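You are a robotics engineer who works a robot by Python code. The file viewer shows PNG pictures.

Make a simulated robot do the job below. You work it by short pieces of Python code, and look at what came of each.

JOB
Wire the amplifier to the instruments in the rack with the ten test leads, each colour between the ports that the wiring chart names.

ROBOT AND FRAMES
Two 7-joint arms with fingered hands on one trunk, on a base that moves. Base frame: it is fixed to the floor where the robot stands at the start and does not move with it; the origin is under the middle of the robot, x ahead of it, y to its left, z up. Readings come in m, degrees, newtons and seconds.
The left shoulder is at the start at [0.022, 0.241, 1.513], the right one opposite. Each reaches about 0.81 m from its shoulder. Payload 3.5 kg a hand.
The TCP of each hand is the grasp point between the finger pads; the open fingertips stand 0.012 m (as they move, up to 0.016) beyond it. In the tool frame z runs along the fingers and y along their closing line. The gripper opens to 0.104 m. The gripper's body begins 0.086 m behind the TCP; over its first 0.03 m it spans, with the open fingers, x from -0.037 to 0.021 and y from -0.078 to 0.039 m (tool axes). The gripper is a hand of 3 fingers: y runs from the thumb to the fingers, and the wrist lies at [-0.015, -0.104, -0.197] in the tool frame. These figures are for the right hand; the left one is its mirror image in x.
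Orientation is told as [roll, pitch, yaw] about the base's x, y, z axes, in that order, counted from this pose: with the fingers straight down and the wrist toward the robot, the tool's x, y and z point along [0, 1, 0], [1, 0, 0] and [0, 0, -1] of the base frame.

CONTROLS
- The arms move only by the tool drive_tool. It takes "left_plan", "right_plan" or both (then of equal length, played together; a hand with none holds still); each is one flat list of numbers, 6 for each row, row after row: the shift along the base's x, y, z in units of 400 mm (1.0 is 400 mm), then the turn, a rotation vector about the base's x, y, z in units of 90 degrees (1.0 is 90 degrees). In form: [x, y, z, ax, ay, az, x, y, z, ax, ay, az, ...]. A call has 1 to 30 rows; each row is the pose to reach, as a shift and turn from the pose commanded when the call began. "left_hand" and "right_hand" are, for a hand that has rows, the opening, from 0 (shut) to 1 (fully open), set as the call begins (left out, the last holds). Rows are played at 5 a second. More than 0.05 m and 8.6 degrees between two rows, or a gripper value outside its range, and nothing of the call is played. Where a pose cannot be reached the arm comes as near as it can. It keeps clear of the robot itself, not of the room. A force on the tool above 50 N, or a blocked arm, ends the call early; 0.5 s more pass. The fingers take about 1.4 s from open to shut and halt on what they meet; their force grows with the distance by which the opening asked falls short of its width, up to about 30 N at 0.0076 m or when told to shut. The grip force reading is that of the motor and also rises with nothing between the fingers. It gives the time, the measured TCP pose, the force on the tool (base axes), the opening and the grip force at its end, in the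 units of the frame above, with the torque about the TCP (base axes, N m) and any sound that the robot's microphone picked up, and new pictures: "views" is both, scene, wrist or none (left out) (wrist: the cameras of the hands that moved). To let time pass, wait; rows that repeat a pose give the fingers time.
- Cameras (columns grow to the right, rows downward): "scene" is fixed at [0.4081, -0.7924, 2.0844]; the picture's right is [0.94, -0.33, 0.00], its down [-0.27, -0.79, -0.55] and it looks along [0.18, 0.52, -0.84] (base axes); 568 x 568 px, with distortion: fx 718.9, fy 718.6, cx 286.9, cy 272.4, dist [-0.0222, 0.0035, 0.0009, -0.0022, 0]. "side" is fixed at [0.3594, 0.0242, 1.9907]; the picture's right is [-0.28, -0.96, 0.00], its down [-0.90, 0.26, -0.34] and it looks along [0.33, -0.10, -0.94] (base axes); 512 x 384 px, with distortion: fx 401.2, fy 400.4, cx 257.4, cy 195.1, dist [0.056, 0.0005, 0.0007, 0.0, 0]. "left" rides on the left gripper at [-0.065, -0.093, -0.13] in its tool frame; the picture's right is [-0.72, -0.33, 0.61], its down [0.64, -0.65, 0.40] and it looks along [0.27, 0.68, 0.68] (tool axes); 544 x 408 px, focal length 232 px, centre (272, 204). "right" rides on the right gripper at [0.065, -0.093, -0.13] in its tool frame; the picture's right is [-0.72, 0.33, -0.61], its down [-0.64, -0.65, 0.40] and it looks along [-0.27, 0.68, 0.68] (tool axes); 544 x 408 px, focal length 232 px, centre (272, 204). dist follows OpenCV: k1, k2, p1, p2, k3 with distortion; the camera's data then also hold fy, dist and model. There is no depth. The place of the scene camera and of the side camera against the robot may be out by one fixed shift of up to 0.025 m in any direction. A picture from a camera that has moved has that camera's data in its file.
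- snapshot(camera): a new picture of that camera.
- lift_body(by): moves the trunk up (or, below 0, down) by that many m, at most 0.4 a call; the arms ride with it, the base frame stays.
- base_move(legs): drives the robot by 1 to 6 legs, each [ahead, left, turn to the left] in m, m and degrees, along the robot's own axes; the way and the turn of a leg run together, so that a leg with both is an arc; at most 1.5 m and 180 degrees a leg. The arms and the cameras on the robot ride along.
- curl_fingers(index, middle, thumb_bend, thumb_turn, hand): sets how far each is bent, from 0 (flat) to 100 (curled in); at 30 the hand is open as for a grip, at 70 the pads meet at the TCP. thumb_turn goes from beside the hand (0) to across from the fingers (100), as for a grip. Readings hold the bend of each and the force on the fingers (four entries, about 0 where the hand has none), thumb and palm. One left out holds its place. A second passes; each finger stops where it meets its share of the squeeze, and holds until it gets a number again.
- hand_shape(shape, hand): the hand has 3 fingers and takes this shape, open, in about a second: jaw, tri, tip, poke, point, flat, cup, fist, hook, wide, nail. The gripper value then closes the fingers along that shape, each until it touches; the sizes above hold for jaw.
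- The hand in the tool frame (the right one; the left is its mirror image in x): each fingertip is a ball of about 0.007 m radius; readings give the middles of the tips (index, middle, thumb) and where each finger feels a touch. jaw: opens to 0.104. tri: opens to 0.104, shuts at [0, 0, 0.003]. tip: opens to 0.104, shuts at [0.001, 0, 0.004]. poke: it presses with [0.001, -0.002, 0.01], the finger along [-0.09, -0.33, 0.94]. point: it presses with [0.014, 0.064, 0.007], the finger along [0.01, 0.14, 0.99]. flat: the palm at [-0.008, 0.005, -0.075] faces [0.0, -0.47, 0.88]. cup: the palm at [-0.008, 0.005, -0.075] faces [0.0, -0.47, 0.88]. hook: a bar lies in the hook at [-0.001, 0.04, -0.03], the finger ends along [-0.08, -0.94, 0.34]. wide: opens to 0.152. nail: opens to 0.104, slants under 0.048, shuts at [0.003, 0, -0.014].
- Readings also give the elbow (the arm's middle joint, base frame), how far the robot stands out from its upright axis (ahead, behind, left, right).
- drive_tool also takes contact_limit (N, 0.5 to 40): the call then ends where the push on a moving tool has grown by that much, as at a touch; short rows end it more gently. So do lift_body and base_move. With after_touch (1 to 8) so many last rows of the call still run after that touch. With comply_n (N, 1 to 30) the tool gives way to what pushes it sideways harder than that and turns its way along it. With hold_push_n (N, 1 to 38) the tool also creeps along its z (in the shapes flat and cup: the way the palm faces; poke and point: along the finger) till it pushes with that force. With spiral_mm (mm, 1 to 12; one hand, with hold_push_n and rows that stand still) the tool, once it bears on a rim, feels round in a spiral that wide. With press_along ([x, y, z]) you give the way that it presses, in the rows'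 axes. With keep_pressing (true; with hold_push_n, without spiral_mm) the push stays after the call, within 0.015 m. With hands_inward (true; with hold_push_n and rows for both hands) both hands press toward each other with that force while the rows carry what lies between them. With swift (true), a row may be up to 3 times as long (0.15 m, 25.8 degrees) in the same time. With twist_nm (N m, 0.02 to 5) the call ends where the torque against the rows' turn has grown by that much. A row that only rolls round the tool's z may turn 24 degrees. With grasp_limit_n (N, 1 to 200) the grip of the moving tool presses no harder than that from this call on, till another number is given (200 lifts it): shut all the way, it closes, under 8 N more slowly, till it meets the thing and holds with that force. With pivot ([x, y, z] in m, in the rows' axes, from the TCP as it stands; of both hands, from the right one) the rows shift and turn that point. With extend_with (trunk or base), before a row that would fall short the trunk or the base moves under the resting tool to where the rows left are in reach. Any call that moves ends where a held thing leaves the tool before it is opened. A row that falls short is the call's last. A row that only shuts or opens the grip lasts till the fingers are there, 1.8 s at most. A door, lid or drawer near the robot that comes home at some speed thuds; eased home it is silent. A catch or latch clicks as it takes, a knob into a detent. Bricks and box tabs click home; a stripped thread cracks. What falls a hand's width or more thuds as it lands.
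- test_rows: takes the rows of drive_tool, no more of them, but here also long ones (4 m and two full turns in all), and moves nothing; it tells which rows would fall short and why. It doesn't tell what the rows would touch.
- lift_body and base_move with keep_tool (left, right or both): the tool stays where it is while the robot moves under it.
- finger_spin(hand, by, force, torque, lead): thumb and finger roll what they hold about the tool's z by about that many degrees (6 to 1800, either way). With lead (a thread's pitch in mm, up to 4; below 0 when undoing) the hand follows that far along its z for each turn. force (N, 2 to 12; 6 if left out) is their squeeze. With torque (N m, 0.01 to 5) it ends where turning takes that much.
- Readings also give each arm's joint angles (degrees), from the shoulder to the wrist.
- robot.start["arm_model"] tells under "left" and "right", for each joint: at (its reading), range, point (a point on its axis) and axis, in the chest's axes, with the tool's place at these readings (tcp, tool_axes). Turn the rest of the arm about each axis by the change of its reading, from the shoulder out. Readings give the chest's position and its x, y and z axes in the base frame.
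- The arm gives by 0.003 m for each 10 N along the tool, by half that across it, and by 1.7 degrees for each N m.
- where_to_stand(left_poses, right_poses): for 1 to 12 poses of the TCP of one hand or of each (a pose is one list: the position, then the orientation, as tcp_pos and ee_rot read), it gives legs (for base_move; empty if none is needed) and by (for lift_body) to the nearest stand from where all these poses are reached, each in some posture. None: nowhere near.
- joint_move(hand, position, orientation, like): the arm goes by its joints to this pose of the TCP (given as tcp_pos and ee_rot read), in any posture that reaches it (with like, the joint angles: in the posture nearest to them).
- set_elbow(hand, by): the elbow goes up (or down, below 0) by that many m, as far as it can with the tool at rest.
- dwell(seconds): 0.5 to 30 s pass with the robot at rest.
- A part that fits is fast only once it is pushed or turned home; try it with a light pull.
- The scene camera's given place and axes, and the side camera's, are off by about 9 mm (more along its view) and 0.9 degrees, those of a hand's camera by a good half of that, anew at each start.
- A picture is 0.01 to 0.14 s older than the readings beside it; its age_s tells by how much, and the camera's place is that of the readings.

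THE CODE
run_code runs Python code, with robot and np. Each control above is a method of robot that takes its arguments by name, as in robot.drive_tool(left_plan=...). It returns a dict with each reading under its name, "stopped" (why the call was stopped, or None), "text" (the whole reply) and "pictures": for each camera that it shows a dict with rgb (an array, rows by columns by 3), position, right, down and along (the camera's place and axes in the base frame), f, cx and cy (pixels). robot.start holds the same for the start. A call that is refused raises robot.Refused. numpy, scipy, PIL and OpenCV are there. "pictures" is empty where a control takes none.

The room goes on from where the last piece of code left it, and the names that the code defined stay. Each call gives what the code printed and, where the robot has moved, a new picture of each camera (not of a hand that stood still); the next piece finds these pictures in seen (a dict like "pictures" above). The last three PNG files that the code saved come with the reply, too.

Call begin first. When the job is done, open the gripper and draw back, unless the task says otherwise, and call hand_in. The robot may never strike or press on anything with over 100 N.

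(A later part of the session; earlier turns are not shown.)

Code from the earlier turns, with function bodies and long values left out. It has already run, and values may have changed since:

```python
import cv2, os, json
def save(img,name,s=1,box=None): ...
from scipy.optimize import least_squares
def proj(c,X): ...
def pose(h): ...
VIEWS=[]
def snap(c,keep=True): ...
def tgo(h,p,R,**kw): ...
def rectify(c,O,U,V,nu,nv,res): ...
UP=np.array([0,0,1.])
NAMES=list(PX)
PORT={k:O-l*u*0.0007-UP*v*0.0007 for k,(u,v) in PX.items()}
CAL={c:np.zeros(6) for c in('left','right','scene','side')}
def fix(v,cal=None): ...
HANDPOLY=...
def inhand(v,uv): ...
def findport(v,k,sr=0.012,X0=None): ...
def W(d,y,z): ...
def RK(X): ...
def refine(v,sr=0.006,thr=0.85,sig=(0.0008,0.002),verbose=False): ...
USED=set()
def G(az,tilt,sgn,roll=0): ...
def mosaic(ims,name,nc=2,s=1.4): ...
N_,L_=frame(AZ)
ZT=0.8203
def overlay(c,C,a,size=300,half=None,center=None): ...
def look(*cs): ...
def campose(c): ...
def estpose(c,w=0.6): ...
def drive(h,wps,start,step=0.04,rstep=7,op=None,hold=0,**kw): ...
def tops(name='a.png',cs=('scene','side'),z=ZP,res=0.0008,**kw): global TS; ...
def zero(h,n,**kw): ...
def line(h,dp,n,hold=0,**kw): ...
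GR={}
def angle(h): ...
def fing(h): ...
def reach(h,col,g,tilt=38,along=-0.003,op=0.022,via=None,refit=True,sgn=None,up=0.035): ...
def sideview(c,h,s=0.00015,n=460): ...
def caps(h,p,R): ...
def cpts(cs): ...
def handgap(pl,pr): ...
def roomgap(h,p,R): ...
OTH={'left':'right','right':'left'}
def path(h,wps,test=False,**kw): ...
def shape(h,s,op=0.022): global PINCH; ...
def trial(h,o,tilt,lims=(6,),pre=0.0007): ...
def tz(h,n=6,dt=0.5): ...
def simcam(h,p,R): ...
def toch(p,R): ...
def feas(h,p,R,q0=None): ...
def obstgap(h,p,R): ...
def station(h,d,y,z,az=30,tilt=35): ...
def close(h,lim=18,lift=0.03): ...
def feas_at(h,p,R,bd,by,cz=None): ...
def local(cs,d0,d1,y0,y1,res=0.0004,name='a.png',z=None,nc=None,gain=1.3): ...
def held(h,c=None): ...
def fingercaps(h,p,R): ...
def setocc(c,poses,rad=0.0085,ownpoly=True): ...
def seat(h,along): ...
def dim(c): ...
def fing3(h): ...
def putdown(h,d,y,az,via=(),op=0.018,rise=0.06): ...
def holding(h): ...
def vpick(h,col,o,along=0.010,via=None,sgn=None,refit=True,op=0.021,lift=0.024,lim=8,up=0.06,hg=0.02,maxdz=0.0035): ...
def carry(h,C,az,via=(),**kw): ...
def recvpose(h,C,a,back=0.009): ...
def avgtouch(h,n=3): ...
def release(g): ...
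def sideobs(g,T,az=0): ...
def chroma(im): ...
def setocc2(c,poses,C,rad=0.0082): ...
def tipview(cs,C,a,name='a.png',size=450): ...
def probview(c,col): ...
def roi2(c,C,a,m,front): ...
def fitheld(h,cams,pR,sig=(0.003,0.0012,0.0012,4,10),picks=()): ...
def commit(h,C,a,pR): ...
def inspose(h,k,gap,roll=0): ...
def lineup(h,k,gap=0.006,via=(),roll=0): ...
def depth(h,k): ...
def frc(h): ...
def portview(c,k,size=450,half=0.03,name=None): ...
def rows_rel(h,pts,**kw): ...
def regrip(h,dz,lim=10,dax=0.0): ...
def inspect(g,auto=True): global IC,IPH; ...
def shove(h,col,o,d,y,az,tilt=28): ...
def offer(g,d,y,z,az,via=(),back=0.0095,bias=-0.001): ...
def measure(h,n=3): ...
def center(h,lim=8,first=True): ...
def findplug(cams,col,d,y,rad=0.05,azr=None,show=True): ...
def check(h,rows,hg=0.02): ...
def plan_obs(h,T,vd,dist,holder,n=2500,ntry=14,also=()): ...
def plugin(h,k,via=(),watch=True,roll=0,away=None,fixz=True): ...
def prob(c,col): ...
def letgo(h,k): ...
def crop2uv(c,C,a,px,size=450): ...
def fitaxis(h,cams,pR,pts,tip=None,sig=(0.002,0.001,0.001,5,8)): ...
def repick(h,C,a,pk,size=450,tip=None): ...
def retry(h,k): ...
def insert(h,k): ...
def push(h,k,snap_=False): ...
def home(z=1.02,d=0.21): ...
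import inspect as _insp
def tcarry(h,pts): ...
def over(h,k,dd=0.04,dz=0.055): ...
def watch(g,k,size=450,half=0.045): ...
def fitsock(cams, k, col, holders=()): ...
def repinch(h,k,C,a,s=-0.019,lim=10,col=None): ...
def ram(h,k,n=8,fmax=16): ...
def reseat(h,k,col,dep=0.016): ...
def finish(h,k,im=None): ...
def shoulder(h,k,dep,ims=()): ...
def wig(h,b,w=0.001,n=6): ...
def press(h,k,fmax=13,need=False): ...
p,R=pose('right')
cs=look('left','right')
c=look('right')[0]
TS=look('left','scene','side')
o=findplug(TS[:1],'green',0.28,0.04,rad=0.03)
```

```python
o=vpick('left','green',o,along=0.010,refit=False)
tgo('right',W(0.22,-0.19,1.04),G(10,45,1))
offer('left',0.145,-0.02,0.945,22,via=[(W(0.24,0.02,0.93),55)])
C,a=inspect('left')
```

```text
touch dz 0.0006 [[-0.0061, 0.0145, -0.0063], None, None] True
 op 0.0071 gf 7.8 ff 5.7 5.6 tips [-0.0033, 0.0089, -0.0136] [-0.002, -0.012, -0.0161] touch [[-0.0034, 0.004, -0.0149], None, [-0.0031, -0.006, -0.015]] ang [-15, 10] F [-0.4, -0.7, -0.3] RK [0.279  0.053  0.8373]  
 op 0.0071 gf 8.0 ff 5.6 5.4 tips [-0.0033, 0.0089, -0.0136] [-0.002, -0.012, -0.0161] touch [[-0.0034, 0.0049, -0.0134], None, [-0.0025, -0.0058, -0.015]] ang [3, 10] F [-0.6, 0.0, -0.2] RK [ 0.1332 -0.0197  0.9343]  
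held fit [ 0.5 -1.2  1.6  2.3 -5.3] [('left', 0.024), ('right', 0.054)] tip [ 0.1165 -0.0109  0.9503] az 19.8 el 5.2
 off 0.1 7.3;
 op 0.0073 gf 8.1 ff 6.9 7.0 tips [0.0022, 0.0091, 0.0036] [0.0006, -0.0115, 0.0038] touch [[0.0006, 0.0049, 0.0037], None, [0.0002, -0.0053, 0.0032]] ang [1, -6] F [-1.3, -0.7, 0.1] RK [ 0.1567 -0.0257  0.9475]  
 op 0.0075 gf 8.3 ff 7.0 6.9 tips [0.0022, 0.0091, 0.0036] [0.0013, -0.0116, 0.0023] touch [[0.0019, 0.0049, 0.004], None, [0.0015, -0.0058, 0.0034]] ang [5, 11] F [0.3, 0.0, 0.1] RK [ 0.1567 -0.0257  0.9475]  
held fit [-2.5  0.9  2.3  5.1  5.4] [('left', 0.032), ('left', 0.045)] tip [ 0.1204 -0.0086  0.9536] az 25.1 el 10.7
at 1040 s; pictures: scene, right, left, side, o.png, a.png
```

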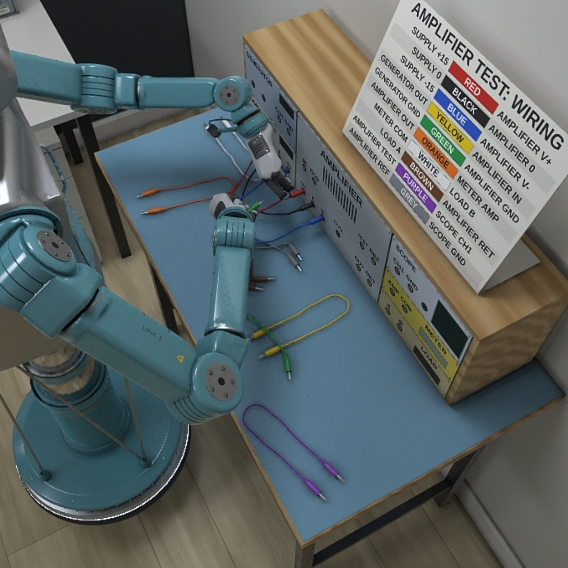

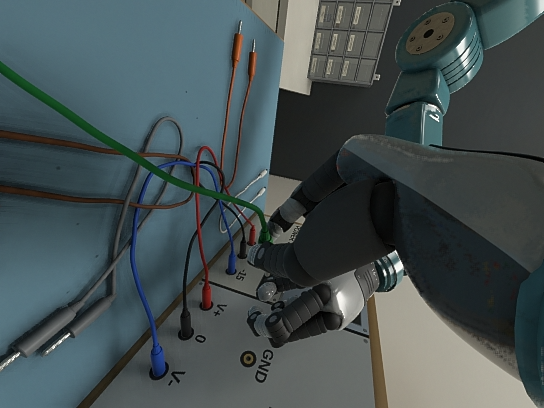

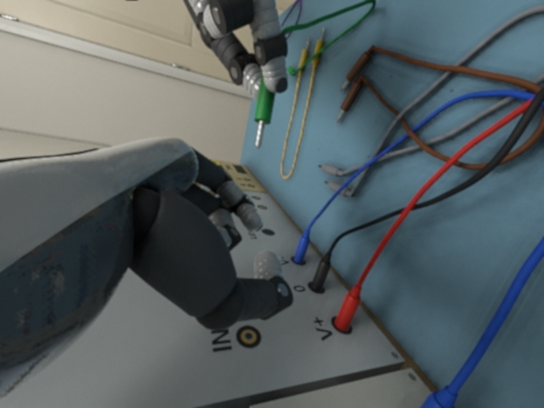

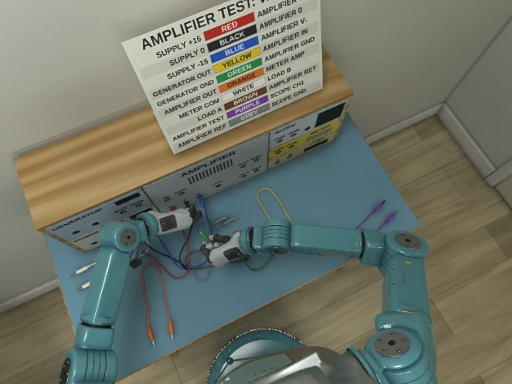

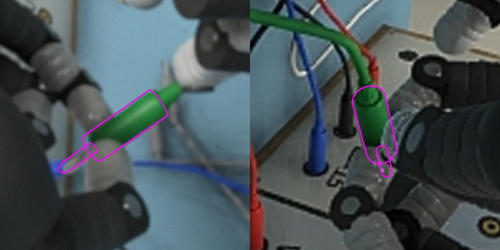

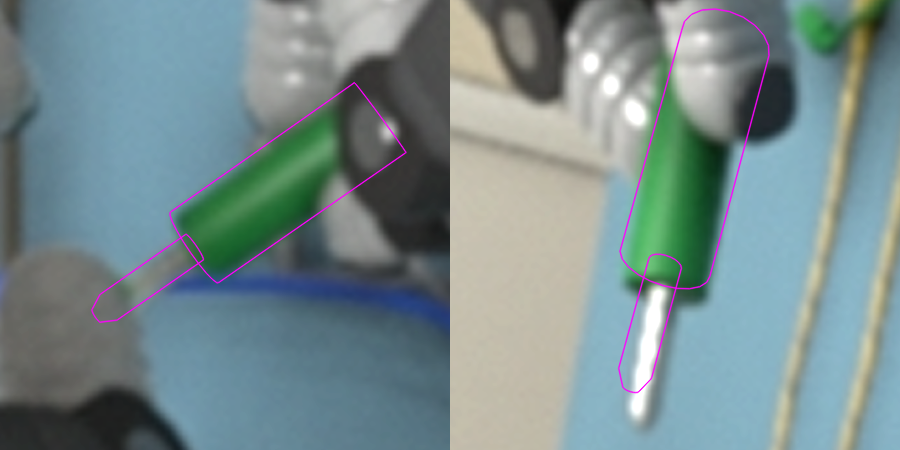

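```python
C,a=repick('right',C,a,[(300,166),(197,246),(140,290),(660,288),(641,410),(682,160)])
```

```text
axis fit [ 0.  -0.1  2.   0.5 -4.9] tip [ 0.1203 -0.0083  0.9521] az 25.5 el 5.7
at 1040 s; pictures: a.png
```

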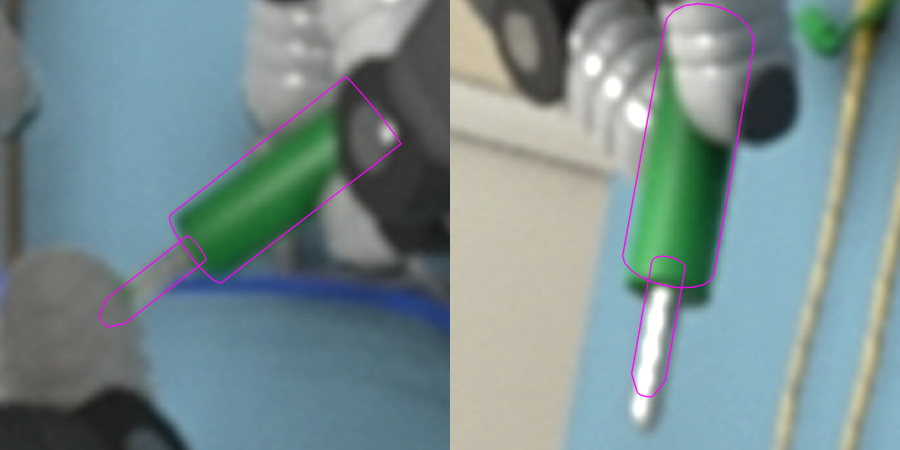

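```python
GR['right']['C']=GR['right']['C']+GR['right']['a']*0.0015
plugin('right','AG',via=over('right','AG',0.05,0.01))
```

```text
corr [ 0.0005 -0.0004 -0.0004]
 op 0.0079 gf 7.8 ff 6.9 6.9 tips [0.0022, 0.0091, 0.0036] [0.0012, -0.0115, 0.0021] touch [[0.0012, 0.0053, 0.0043], None, [0.0014, -0.0051, 0.0035]] ang [10, 12] F [-0.5, -0.5, -0.1] RK [ 0.0461 -0.0146  0.9392]  
tip - port [0.0055 0.0002 0.0007]
held fit [-0.7 -0.1 -1.7 -0.2 -2.1] [('left', 0.12)] tip [ 0.0063 -0.0137  0.9373] az -0.3 el -1.9
Traceback (most recent call last):
  File "code122", line 3, in <module>
    plugin('right','AG',via=over('right','AG',0.05,0.01))
    ~~~~~~^^^^^^^^^^^^^^^^^^^^^^^^^^^^^^^^^^^^^^^^^^^^^^^
  File "code79", line 35, in plugin
    tipview([cg],C2,a2,'b.png');raise RuntimeError('watcher disagrees')
                                ^^^^^^^^^^^^^^^^^^^^^^^^^^^^^^^^^^^^^^^
RuntimeError: watcher disagrees
at 1044 s; pictures: scene, right, left, side, b.png
```

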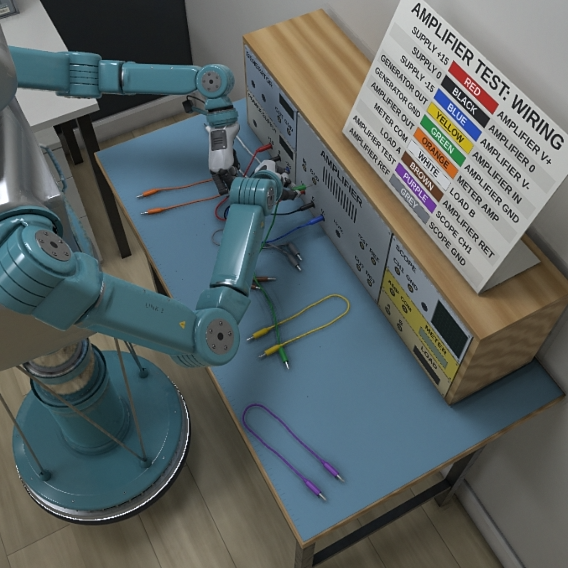

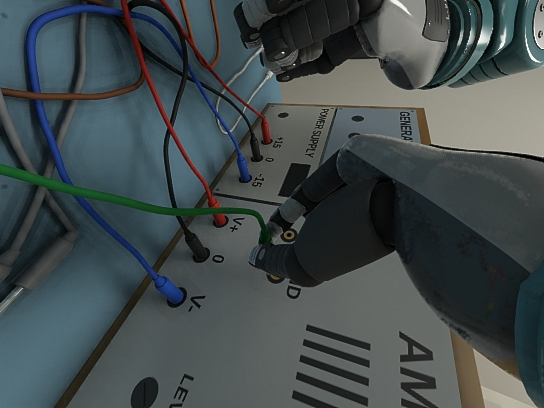

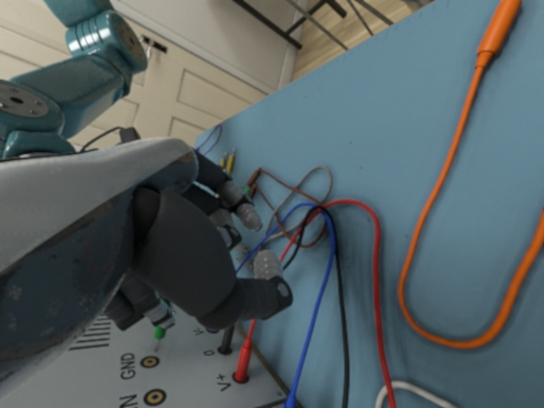

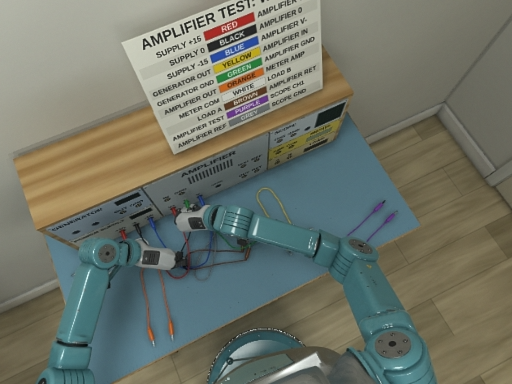

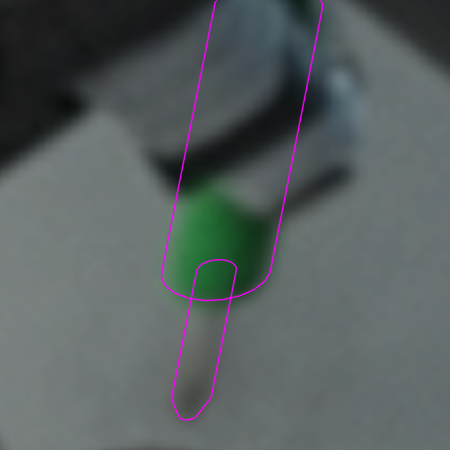

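```python
cg,ch=look('left','right');k='AG'
def axview(c,k,gap=0.006,size=450,half=0.03):
    return overlay(c,PORT[k]-N_*(gap+0.031),N_,size,half=half*c['f']/np.linalg.norm(PORT[k]-c['position']),center=PORT[k]-N_*0.012)
def portmarks(c,name='p.png',s=2):
    im=cv2.resize(c['rgb'],None,fx=s,fy=s,interpolation=cv2.INTER_CUBIC)
    for k,X in PORT.items():
        if (X-c['position'])@c['along']>0.02:
            u=(proj(c,X)+0.5)*s-0.5;cv2.drawMarker(im,(int(u[0]),int(u[1])),(255,0,255),0,9,1)
    save(im,name)
portmarks(cg)
mosaic([axview(cg,k),axview(ch,k),axview(look('scene')[0],k)],'b.png',3,1);print(RK(cg['position']))
```

```text
[0.1615 0.2184 0.9947]
at 1044 s; pictures: p.png, b.png
```

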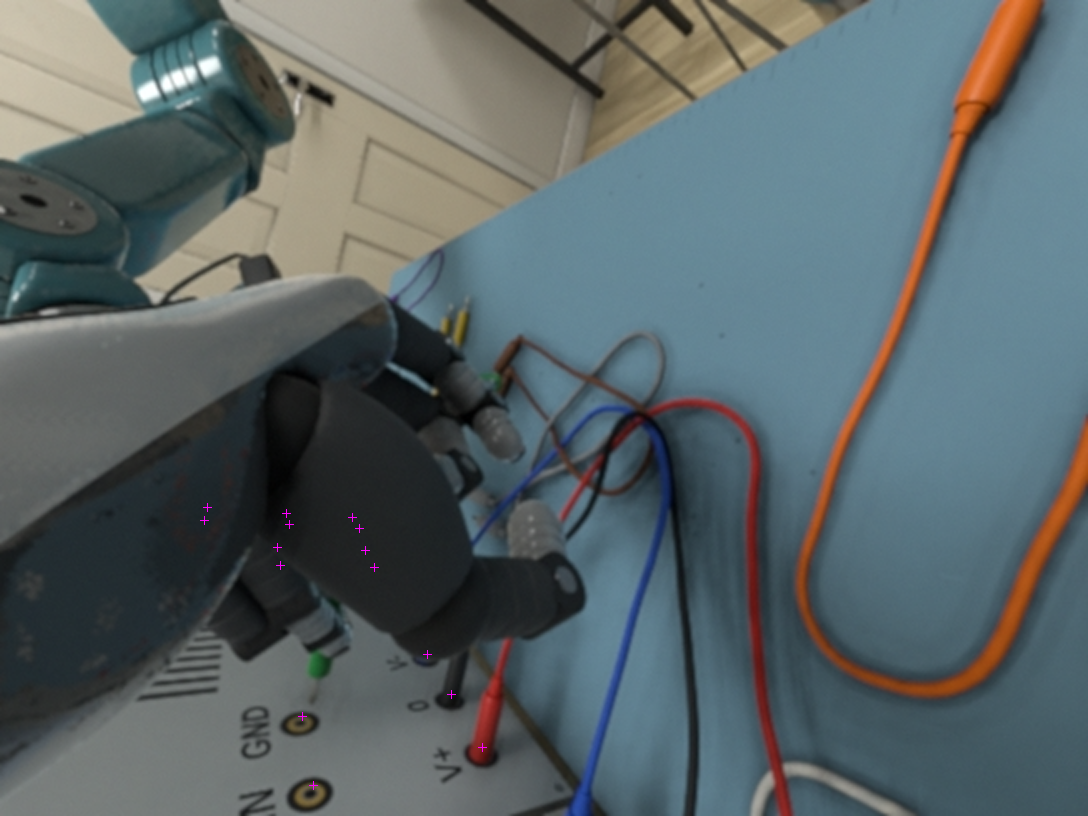

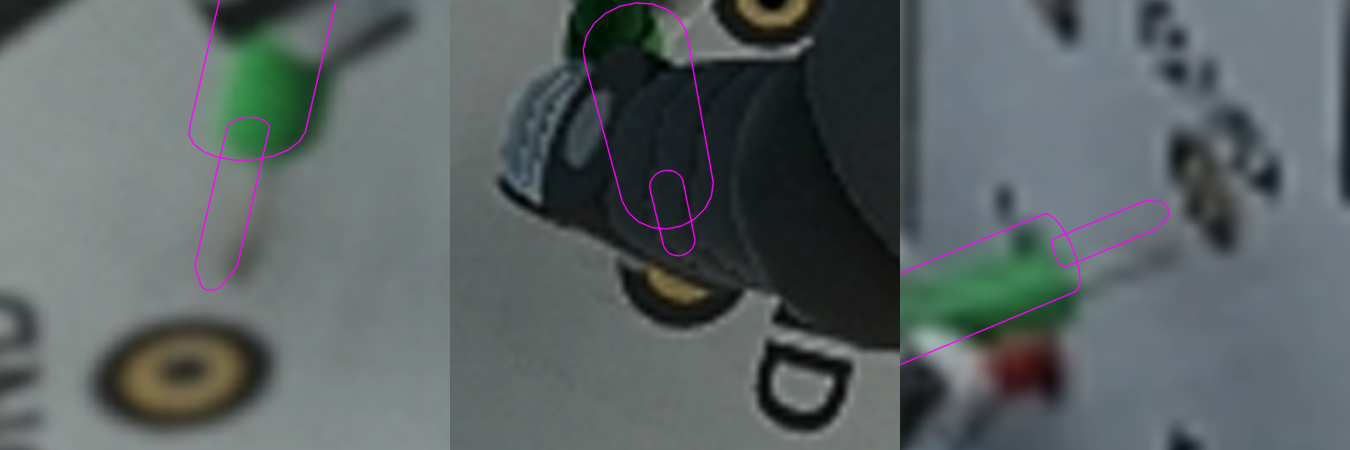

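```python
g=GR['right'];print(g)
Cold=g['C'].copy();g['s']=-0.0085;measure('right',4);print('shift',pose('right')[1]@(g['C']-Cold))
def reline(h,k,gap=0.006):
    pi,Ri=inspose(h,k,gap);c=look(h)[0];drive(h,[(pi,Ri)],estpose(c,0.75))
    c=look(h)[0];ph=estpose(c,0.75);print('corr',np.round(RK(pi)-RK(ph[0]),4));drive(h,[(pi,Ri)],ph);fing(h)
    cs=look(OTH[h],h,'scene');mosaic([axview(c,k,gap) for c in cs],'b.png',3,1);return cs
cs=reline('right','AG')
```

```text
{'col': 'green', 'sgn': 1, 'a': array([-0.7125,  0.0962,  0.695 ]), 's': -0.0095, 'C': array([-0.0083,  0.0013,  0.0065])}
 off -0.3 6.9;shift [-0.0002 -0.0004 -0.0046]
corr [-0.0008  0.0006  0.0008]
 op 0.0079 gf 8.2 ff 6.8 6.9 tips [0.0022, 0.0091, 0.0036] [0.0012, -0.0115, 0.0021] touch [[0.0005, 0.0049, 0.0038], None, [0.0012, -0.0055, 0.003]] ang [3, 9] F [0.8, 0.2, 0.0] RK [ 0.0474 -0.0131  0.9434]  
at 1047 s; pictures: scene, right, side, b.png
```

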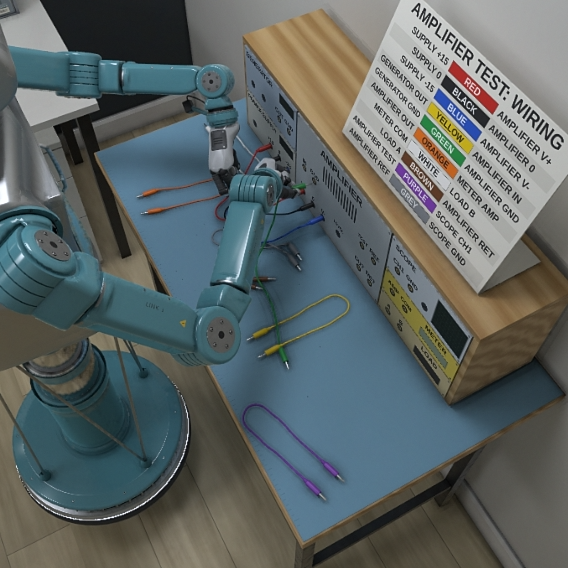

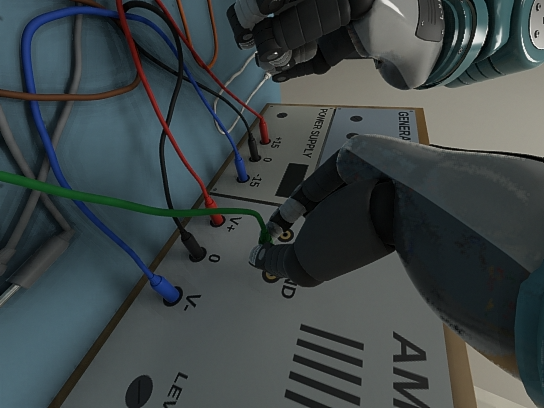

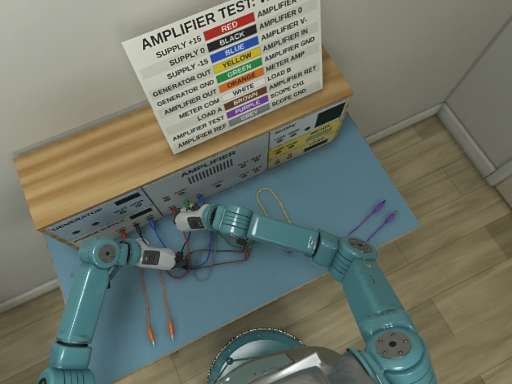

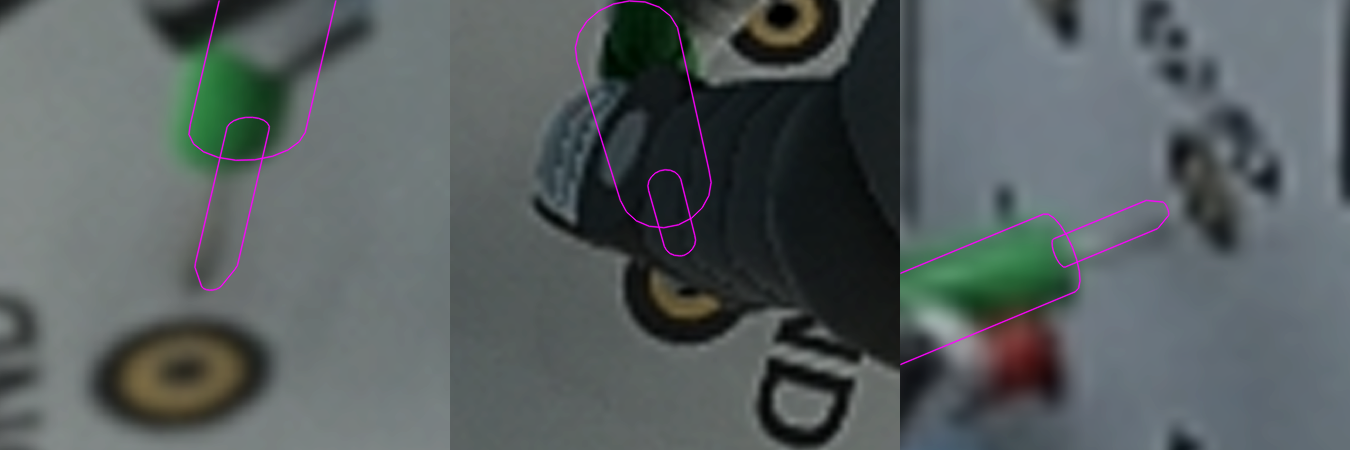

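```python
finish('right','AG')
```

```text
first touch [0.0003 0.0003 0.0002] [1.5 0.3 0.2] 
Traceback (most recent call last):
  File "code125", line 2, in <module>
    finish('right','AG')
    ~~~~~~^^^^^^^^^^^^^^
  File "code114", line 5, in finish
    line(h,-N_*0.005,1);raise RuntimeError('pin met the face')
                        ^^^^^^^^^^^^^^^^^^^^^^^^^^^^^^^^^^^^^^
RuntimeError: pin met the face
at 1049 s; pictures: scene, side
```

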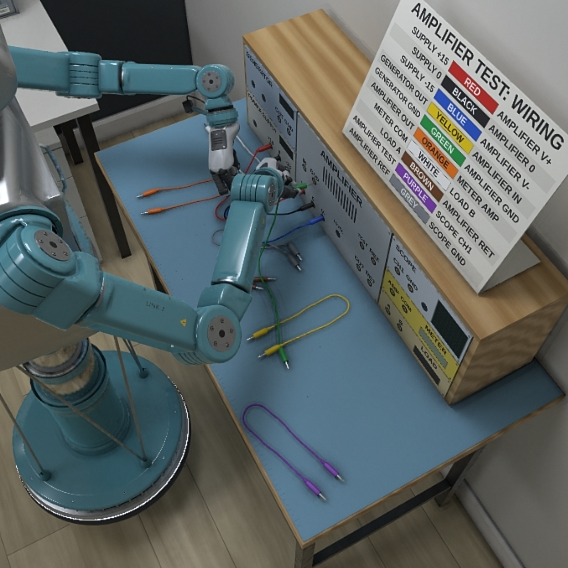

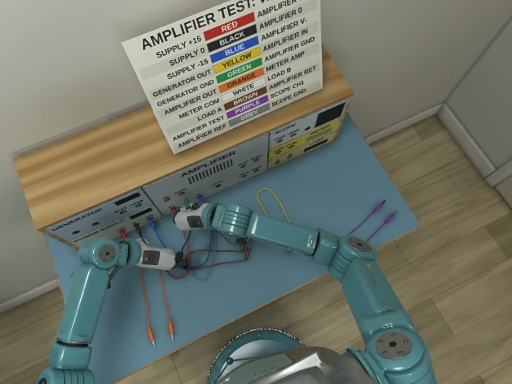

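```python
r=line('right',N_*0.008,8,contact_limit=1.5);print(depth('right','AG'),frc('right'))
cs=look('left','right','scene');mosaic([axview(c,'AG',0.0,half=0.02) for c in cs],'b.png',3,1)
line('right',-N_*0.003,1)
```

```text
[-0.0022 -0.0004  0.0005] [-0.2 -0.3 -0.2]
at 1051 s; pictures: scene, side, b.png
```

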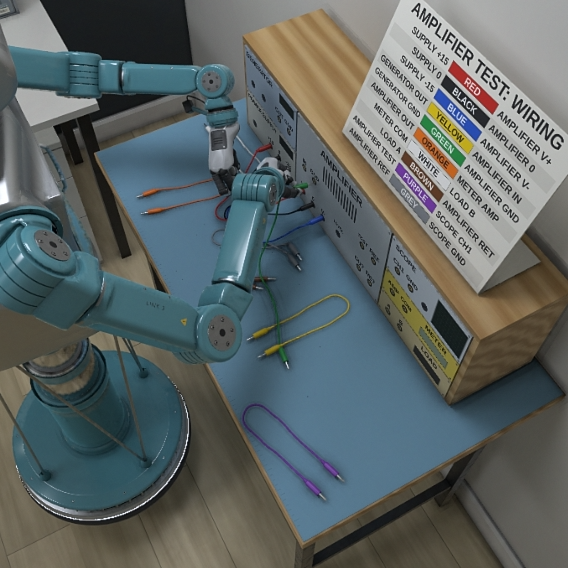

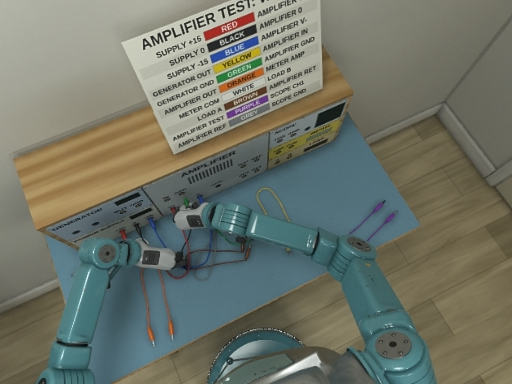

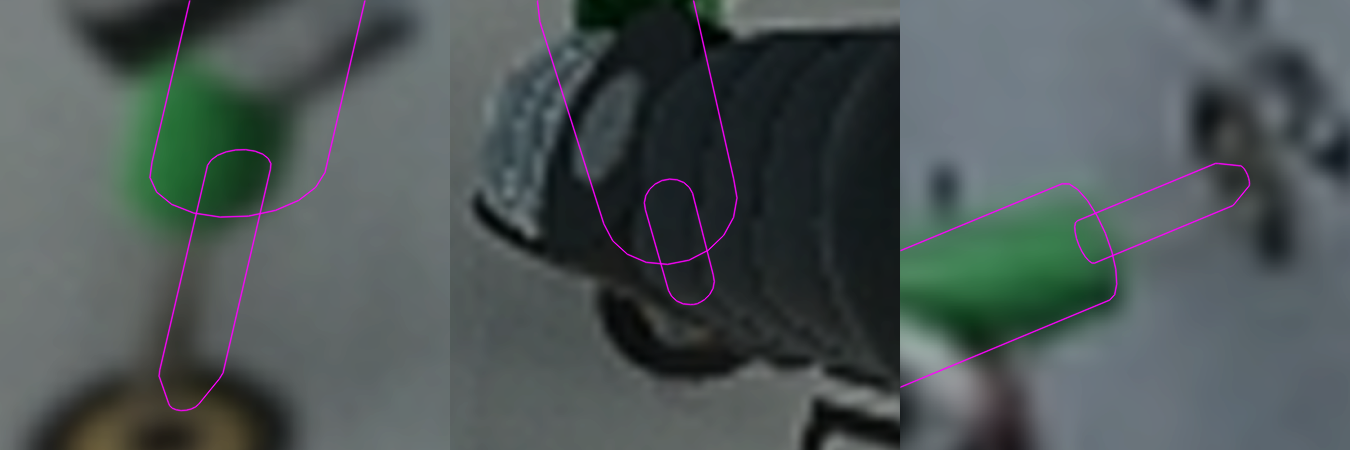

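```python
def adj(h,dy=0,dz=0,dd=0):
    # the real plug is off the model by (dy,dz,dd): fix the model and move the hand to cancel it
    v=L_*dy+UP*dz-N_*dd;GR[h]['C']=GR[h]['C']+pose(h)[1].T@v;line(h,-v,1,hold=1)
adj('right',dy=-0.0024,dd=0.001)
line('right',-N_*0.003,1)
cs=look('left','right','scene');mosaic([axview(c,'AG',0.004,half=0.03) for c in cs],'a.png',3,1)
finish('right','AG')
```

```text
first touch [-0.0052  0.001  -0.    ] [ 0.8 -0.5  0.4] 
nudge [-0.0063  0.0005  0.0002] [5.7 0.2 0.6] [12, 7] 
 op 0.0003 gf 8.9 ff 0.7 2.9 tips [0.0014, 0.005, 0.0038] [0.0008, -0.0054, 0.0024] touch [[-0.0008, 0.002, 0.0073], None, [-0.0029, -0.0039, 0.0083]] ang [49, 76] F [-1.18, -0.17, 0.09] RK [ 0.0476 -0.0127  0.9427]  
  press [-0.0071  0.0007 -0.0006] [ 5.8 -1.1  0.8] 0.0 17.5 
  press [-0.0078  0.0013  0.0011] [10.3 -1.1  2.8] 0.0 21.3 
  press [-0.0099  0.0007  0.0027] [10.9 -0.   1.3] 0.0 20.7 
  press [-0.0111  0.0017  0.0029] [11.  -0.3  1.4] 0.0 21.4 
  press [-0.0147 -0.0003  0.0034] [8.4 0.1 0.9] 0.0 18.7 snap
  press [-0.0149 -0.0003  0.0034] [11.6  1.   0.8] 0.0 21.4 
  press [-0.0144  0.0005  0.0043] [16.4 -1.6  1.8] 0.1 27.0 
SNAP
at 1083 s; pictures: scene, right, side, a.png, b.png
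```

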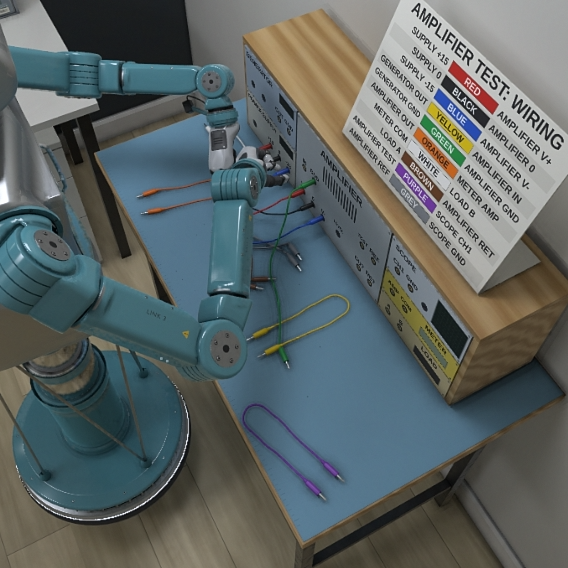

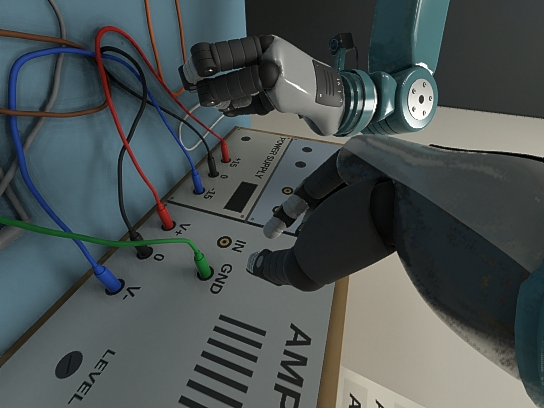

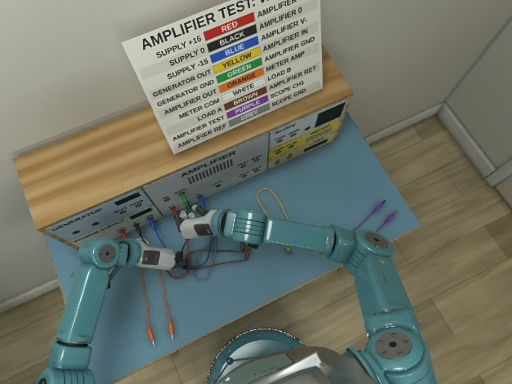

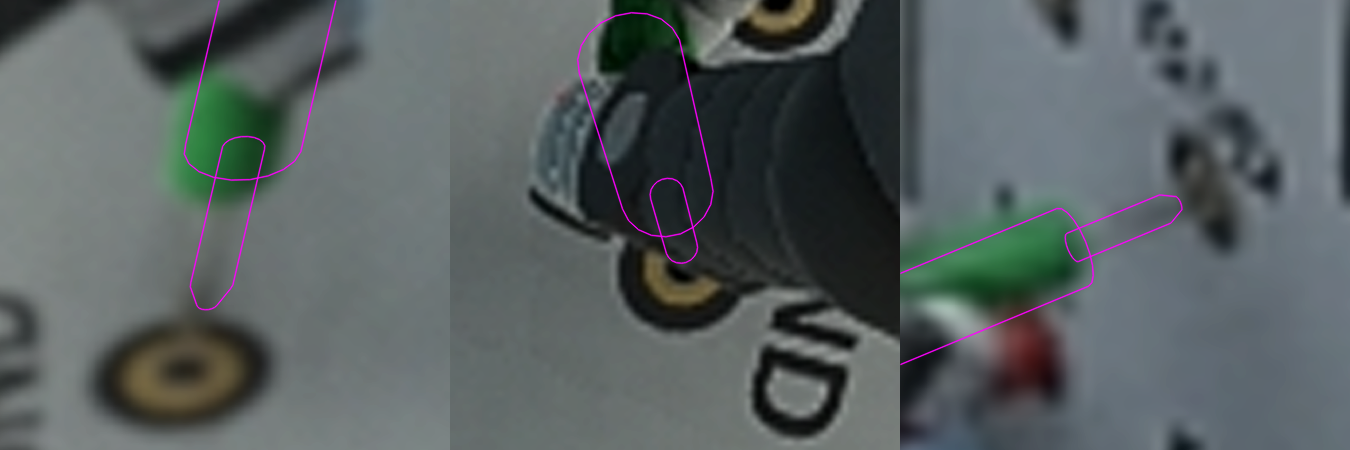

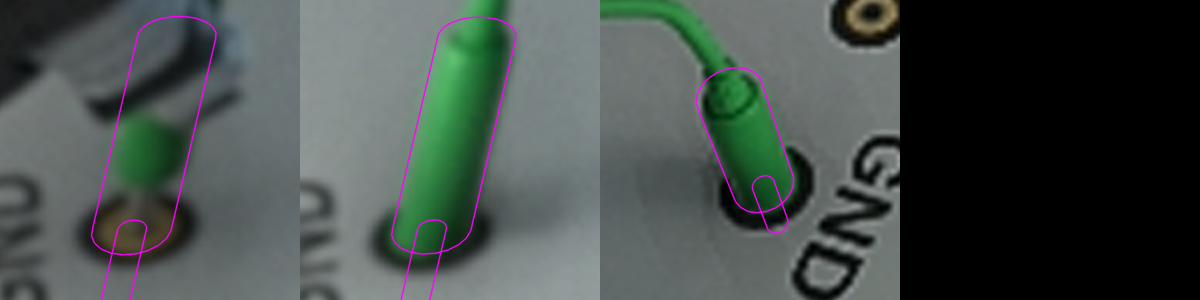

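```python
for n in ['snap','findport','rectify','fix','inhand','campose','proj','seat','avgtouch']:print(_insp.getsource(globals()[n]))
print({k:np.round(RK(v),4).tolist() for k,v in PORT.items()})
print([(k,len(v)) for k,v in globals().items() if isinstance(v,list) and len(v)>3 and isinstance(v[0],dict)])
```

```text
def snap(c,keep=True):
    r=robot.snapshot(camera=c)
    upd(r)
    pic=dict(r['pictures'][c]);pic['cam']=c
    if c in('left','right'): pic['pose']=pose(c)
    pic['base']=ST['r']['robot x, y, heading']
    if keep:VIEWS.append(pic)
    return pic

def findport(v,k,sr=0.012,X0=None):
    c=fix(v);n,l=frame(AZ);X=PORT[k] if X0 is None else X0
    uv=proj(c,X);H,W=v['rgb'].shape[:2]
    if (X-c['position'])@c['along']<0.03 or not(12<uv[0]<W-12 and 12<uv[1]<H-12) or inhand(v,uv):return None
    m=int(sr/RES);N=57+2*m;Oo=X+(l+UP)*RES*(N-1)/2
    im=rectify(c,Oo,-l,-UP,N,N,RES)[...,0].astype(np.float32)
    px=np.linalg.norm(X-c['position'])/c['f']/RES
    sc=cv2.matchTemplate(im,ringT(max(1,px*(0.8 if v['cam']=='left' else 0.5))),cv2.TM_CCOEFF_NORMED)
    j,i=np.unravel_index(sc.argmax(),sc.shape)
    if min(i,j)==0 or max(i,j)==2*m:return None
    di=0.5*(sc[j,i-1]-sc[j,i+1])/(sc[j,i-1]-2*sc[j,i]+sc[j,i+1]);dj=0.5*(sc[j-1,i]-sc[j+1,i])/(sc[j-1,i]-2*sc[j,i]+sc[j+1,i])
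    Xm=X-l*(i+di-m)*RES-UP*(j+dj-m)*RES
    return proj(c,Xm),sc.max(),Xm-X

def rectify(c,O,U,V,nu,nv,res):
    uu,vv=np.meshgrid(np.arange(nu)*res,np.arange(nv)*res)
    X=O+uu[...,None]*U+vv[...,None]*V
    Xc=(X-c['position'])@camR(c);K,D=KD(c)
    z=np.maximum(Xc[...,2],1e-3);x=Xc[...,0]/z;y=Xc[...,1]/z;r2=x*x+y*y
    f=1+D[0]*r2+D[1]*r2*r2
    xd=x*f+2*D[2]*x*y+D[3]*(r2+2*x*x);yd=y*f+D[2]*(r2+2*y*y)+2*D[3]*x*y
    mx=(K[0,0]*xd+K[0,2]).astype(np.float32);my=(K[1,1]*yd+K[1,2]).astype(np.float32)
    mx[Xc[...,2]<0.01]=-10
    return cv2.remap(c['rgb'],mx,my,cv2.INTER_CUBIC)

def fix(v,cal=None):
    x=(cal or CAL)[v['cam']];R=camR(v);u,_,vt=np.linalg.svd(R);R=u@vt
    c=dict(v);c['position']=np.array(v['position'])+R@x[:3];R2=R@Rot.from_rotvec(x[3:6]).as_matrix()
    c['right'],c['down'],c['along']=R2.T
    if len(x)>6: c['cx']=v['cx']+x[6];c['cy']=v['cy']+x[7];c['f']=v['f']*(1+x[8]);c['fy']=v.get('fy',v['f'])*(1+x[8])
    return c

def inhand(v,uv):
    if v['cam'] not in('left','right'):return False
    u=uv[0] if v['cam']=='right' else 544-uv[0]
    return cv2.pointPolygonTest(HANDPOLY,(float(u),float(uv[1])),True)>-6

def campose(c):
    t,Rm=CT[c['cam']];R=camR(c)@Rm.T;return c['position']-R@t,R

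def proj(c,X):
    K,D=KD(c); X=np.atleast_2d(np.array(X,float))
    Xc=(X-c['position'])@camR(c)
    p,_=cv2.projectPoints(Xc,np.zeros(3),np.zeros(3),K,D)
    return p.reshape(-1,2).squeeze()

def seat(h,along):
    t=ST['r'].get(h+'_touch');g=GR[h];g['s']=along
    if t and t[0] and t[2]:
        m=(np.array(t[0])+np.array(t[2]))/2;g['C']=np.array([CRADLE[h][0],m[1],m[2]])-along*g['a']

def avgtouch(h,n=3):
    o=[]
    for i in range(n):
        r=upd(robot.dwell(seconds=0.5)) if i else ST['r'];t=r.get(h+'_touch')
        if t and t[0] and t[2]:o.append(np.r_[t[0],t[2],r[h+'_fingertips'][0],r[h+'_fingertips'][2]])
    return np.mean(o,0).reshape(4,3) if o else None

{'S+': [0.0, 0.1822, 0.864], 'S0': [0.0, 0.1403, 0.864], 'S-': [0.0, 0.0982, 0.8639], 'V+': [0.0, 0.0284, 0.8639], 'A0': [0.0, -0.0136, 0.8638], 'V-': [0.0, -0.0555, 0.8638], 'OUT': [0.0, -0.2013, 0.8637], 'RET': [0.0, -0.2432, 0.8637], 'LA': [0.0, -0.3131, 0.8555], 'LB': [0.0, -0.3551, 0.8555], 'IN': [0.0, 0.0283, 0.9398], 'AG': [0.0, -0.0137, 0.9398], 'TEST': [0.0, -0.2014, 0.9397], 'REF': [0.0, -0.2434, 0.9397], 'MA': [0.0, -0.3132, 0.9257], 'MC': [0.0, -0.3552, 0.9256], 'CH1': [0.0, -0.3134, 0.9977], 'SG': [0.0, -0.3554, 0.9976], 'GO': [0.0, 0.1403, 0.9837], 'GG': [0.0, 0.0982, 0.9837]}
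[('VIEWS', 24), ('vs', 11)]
at 1083 s; pictures: none, as the robot has not moved
```

```python
_u=set(USED);USED.clear()
RV=[]
for v in VIEWS:
    if v['cam'] in('left','right'):
        n=sum(1 for k in NAMES if (lambda x:x and x[1]>0.85)(findport(v,k,0.006)))
        c=refine(v);print(v['cam'],np.round(RK(c['position']),2),n)
        if n>=4:RV.append(c)
USED.update(_u)
PR=0.0004;PY0,PY1,PZ0,PZ1=0.34,-0.54,1.06,0.825
nu,nv=int((PY0-PY1)/PR),int((PZ0-PZ1)/PR)
def handmask(c):
    m=np.full(c['rgb'].shape[:2],255,np.uint8);P=HANDPOLY.reshape(-1,2).astype(np.int32).copy()
    if c['cam']=='left':P[:,0]=544-P[:,0]
    if c['cam'] in('left','right'):cv2.fillPoly(m,[P],0)
    m[:3]=0;m[-3:]=0;m[:,:3]=0;m[:,-3:]=0
    return cv2.erode(m,np.ones((9,9),np.uint8))
def panelimg(c,dd):
    O=W(dd,PY0,PZ0);im=rectify(c,O,-L_,-UP,nu,nv,PR).astype(np.float32).mean(-1)
    m=rectify(dict(c,rgb=handmask(c)),O,-L_,-UP,nu,nv,PR)>250
    uu,vv=np.meshgrid(np.arange(nu)*PR,np.arange(nv)*PR);X=O-uu[...,None]*L_-vv[...,None]*UP-c['position'];D=np.linalg.norm(X,axis=-1)
    return im,m,(X@N_/D)/D*(1 if c['cam']=='right' else 0.7)
ims=[panelimg(c,-0.001) for c in RV]
wsum=sum((w**6)*m for im,m,w in ims)+1e-9
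def nrm(im,m):
    bg=cv2.GaussianBlur(im*m,(0,0),25)/(cv2.GaussianBlur(m.astype(np.float32),(0,0),25)+1e-3);return im/(bg+5)
PAN=(sum(nrm(im,m)*(w**6)*m for im,m,w in ims)/wsum).astype(np.float32)
save(np.dstack([np.clip(PAN*180,0,255).astype(np.uint8)]*3),'a.png')
```

```text
right [ 0.51 -0.22  1.24] 13
left [0.49 0.   1.24] 13
right [ 0.44 -0.33  1.12] 9
left [0.41 0.23 1.11] 11
right [ 0.37 -0.32  1.04] 12
right [ 0.43 -0.33  1.03] 13
right [ 0.38 -0.13  1.12] 7
right [ 0.4  -0.14  1.04] 12
right [ 0.45 -0.43  1.11] 12
left [0.31 0.19 1.03] 7
left [0.34 0.24 1.03] 18
left [0.35 0.04 1.11] 8
left [0.36 0.01 1.04] 14
left [0.39 0.31 1.1 ] 11
right [ 0.21 -0.45  1.11] 14
left [0.28 0.29 1.1 ] 18
right [ 0.22 -0.36  1.03] 10
right [ 0.31 -0.11  1.05] 1
right [ 0.24 -0.08  1.01] 5
left [0.2  0.22 1.03] 12
at 1083 s; pictures: none, as the robot has not moved
```

View /tmp/a.png

```text
The path /tmp/a.png does not exist. Please provide a valid path.
```

```python
print(PAN.shape,PAN.min(),PAN.max())
save(cv2.resize(np.dstack([np.clip(PAN*180,0,255).astype(np.uint8)]*3),None,fx=0.7,fy=0.7,interpolation=cv2.INTER_AREA),'a.png')
```

```text
(587, 2200) 0.01233853 2.71467
at 1083 s; pictures: a.png
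```

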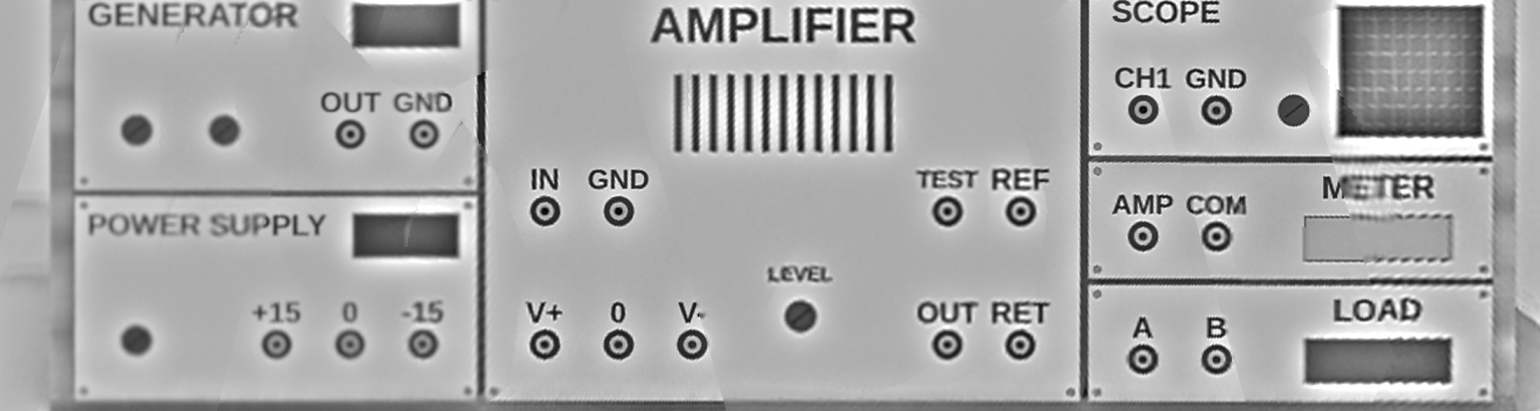

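```python
def buildpan(dd):
    ims=[panelimg(c,dd) for c in RV];ws=sum((w**4)*m for im,m,w in ims)+1e-9;ns=[nrm(im,m) for im,m,w in ims]
    P=sum(n*(w**4)*m for n,(im,m,w) in zip(ns,ims))/ws
    var=sum(np.minimum((n-P)**2,0.1)*m for n,(im,m,w) in zip(ns,ims))[:,150:2100].sum()/sum(m[:,150:2100].sum() for im,m,w in ims)
    return P.astype(np.float32),var
for dd in(-0.002,-0.001,0,0.001):print(dd,buildpan(dd)[1])
LMpx=[(350,102),(423,102),(136,130),(224,130),(136,340),(276,312),(350,312),(423,312),(300,225),(115,225),(225,225),(355,255),(545,180),(618,180),(545,313),(618,313),(692,313),(800,274),(800,317),(680,27),(770,27),(890,27),(680,148),(890,148),(680,78),(890,78),(947,180),(1020,180),(947,313),(1020,313),(1143,78),(1216,78),(1293,110),(1143,205),(1216,205),(1143,327),(1216,327),(1377,309),(478,192),(1088,158),(1088,282),(1306,340)]
PD=0.0;PAN=buildpan(PD)[0]
LM=[]
for u,v in LMpx:
    i,j=int(u/0.7),int(v/0.7);hw,hh=34,22
    LM.append((W(PD,PY0-i*PR,PZ0-j*PR),i,j,hw,hh))
def findlm(v,c,lm,sr=0.006):
    X,i,j,hw,hh=lm;dv=X-c['position'];D=np.linalg.norm(dv)
    if dv@c['along']<0.03 or dv@N_/D<0.25:return None
    H,Wd=v['rgb'].shape[:2]
    for s1 in(-1,1):
        for s2 in(-1,1):
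            Y=X+L_*s1*hw*PR+UP*s2*hh*PR
            if (Y-c['position'])@c['along']<0.02:return None
            uv=proj(c,Y)
            if not(5<uv[0]<Wd-5 and 5<uv[1]<H-5) or inhand(v,uv):return None
    px=D/c['f']/PR
    if px>5.5:return None
    m=int(sr/PR);im=rectify(c,X+L_*PR*(hw+m)+UP*PR*(hh+m),-L_,-UP,2*(hw+m)+1,2*(hh+m)+1,PR).astype(np.float32).mean(-1)
    k=px*(0.7 if v['cam']=='left' else 0.4);sx=np.sqrt(max(0.1,(k/np.sqrt(1-(dv@L_/D)**2))**2-1.5));sy=np.sqrt(max(0.1,(k/np.sqrt(1-(dv[2]/D)**2))**2-1.5))
    T=cv2.GaussianBlur(PAN[max(0,j-hh-12):j+hh+13,i-hw-12:i+hw+13],(0,0),sx,sigmaY=sy);o=j-hh-max(0,j-hh-12);T=T[o:o+2*hh+1,12:-12]
    sc=cv2.matchTemplate(im,np.ascontiguousarray(T),cv2.TM_CCOEFF_NORMED);b,a=np.unravel_index(sc.argmax(),sc.shape)
    if min(a,b)==0 or max(a,b)==2*m:return None
    di=0.5*(sc[b,a-1]-sc[b,a+1])/(sc[b,a-1]-2*sc[b,a]+sc[b,a+1]);dj=0.5*(sc[b-1,a]-sc[b+1,a])/(sc[b-1,a]-2*sc[b,a]+sc[b+1,a])
    Xm=X-L_*(a+di-m)*PR-UP*(b+dj-m)*PR
    return proj(c,Xm),sc.max(),Xm-X
refine0=refine
def refine(v,sr=0.007,thr=0.85,sig=(0.001,0.003),verbose=False):
    c=fix(v);o=[(PORT[k],findport(v,k,sr)) for k in NAMES if k not in USED]+[(lm[0],findlm(v,c,lm,sr)) for lm in LM];o=[(X,x) for X,x in o if x and x[1]>thr]
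    if len(o)<2:
        c['nlm']=0;return c
    X=np.array([X for X,x in o]);uv=np.array([x[0] for X,x in o]);cam=v['cam']
    f=lambda x:np.r_[((proj(fix(v,{cam:CAL[cam]+x}),X)-uv)/0.2).ravel(),x/np.array([sig[0]]*3+[sig[1]]*3)]
    s=least_squares(f,np.zeros(6),loss='soft_l1',f_scale=2,x_scale=0.001)
    if verbose:print('refine',cam,len(o),np.round(s.x[:3]*1000,1),np.round(np.degrees(s.x[3:]),2),'rms px %.2f'%(0.2*np.sqrt(np.mean(s.fun[:-6]**2))))
    c=fix(v,{cam:CAL[cam]+s.x});c['nlm']=len(o);return c
for n in('left','right','scene','side'):
    v=snap(n,False);c=refine(v,verbose=True);refine0(v,verbose=True)
    if n in('left','right'):print(np.round((RK(campose(c)[0])-RK(c['pose'][0]))*1000,1))
    if n=='left':portmarks(c)
```

```text
-0.002 0.011842482607952424
-0.001 0.010349766421853474
0 0.009555913625690764
0.001 0.010575614355415531
refine left 2 [ 0.  -0.6 -0.1] [ 0.06 -0.01  0.02] rms px 0.04
[ 0.2 -0.1 -0.4]
refine right 19 [-0.7 -0.5 -0.5] [ 0.01  0.01 -0.1 ] rms px 0.08
[ 0.2 -1.2  0.7]
refine scene 20 [-0.1  0.4  0. ] [ 0.01  0.01 -0.05] rms px 0.10
refine 7 [0.  0.2 0. ] [ 0.01 -0.   -0.  ] 1.0
refine side 2 [-0.  0.  0.] [-0.   -0.   -0.01] rms px 0.02
refine 2 [-0.  0.  0.] [-0. -0. -0.] 0.1
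at 1083 s; pictures: p.png
```

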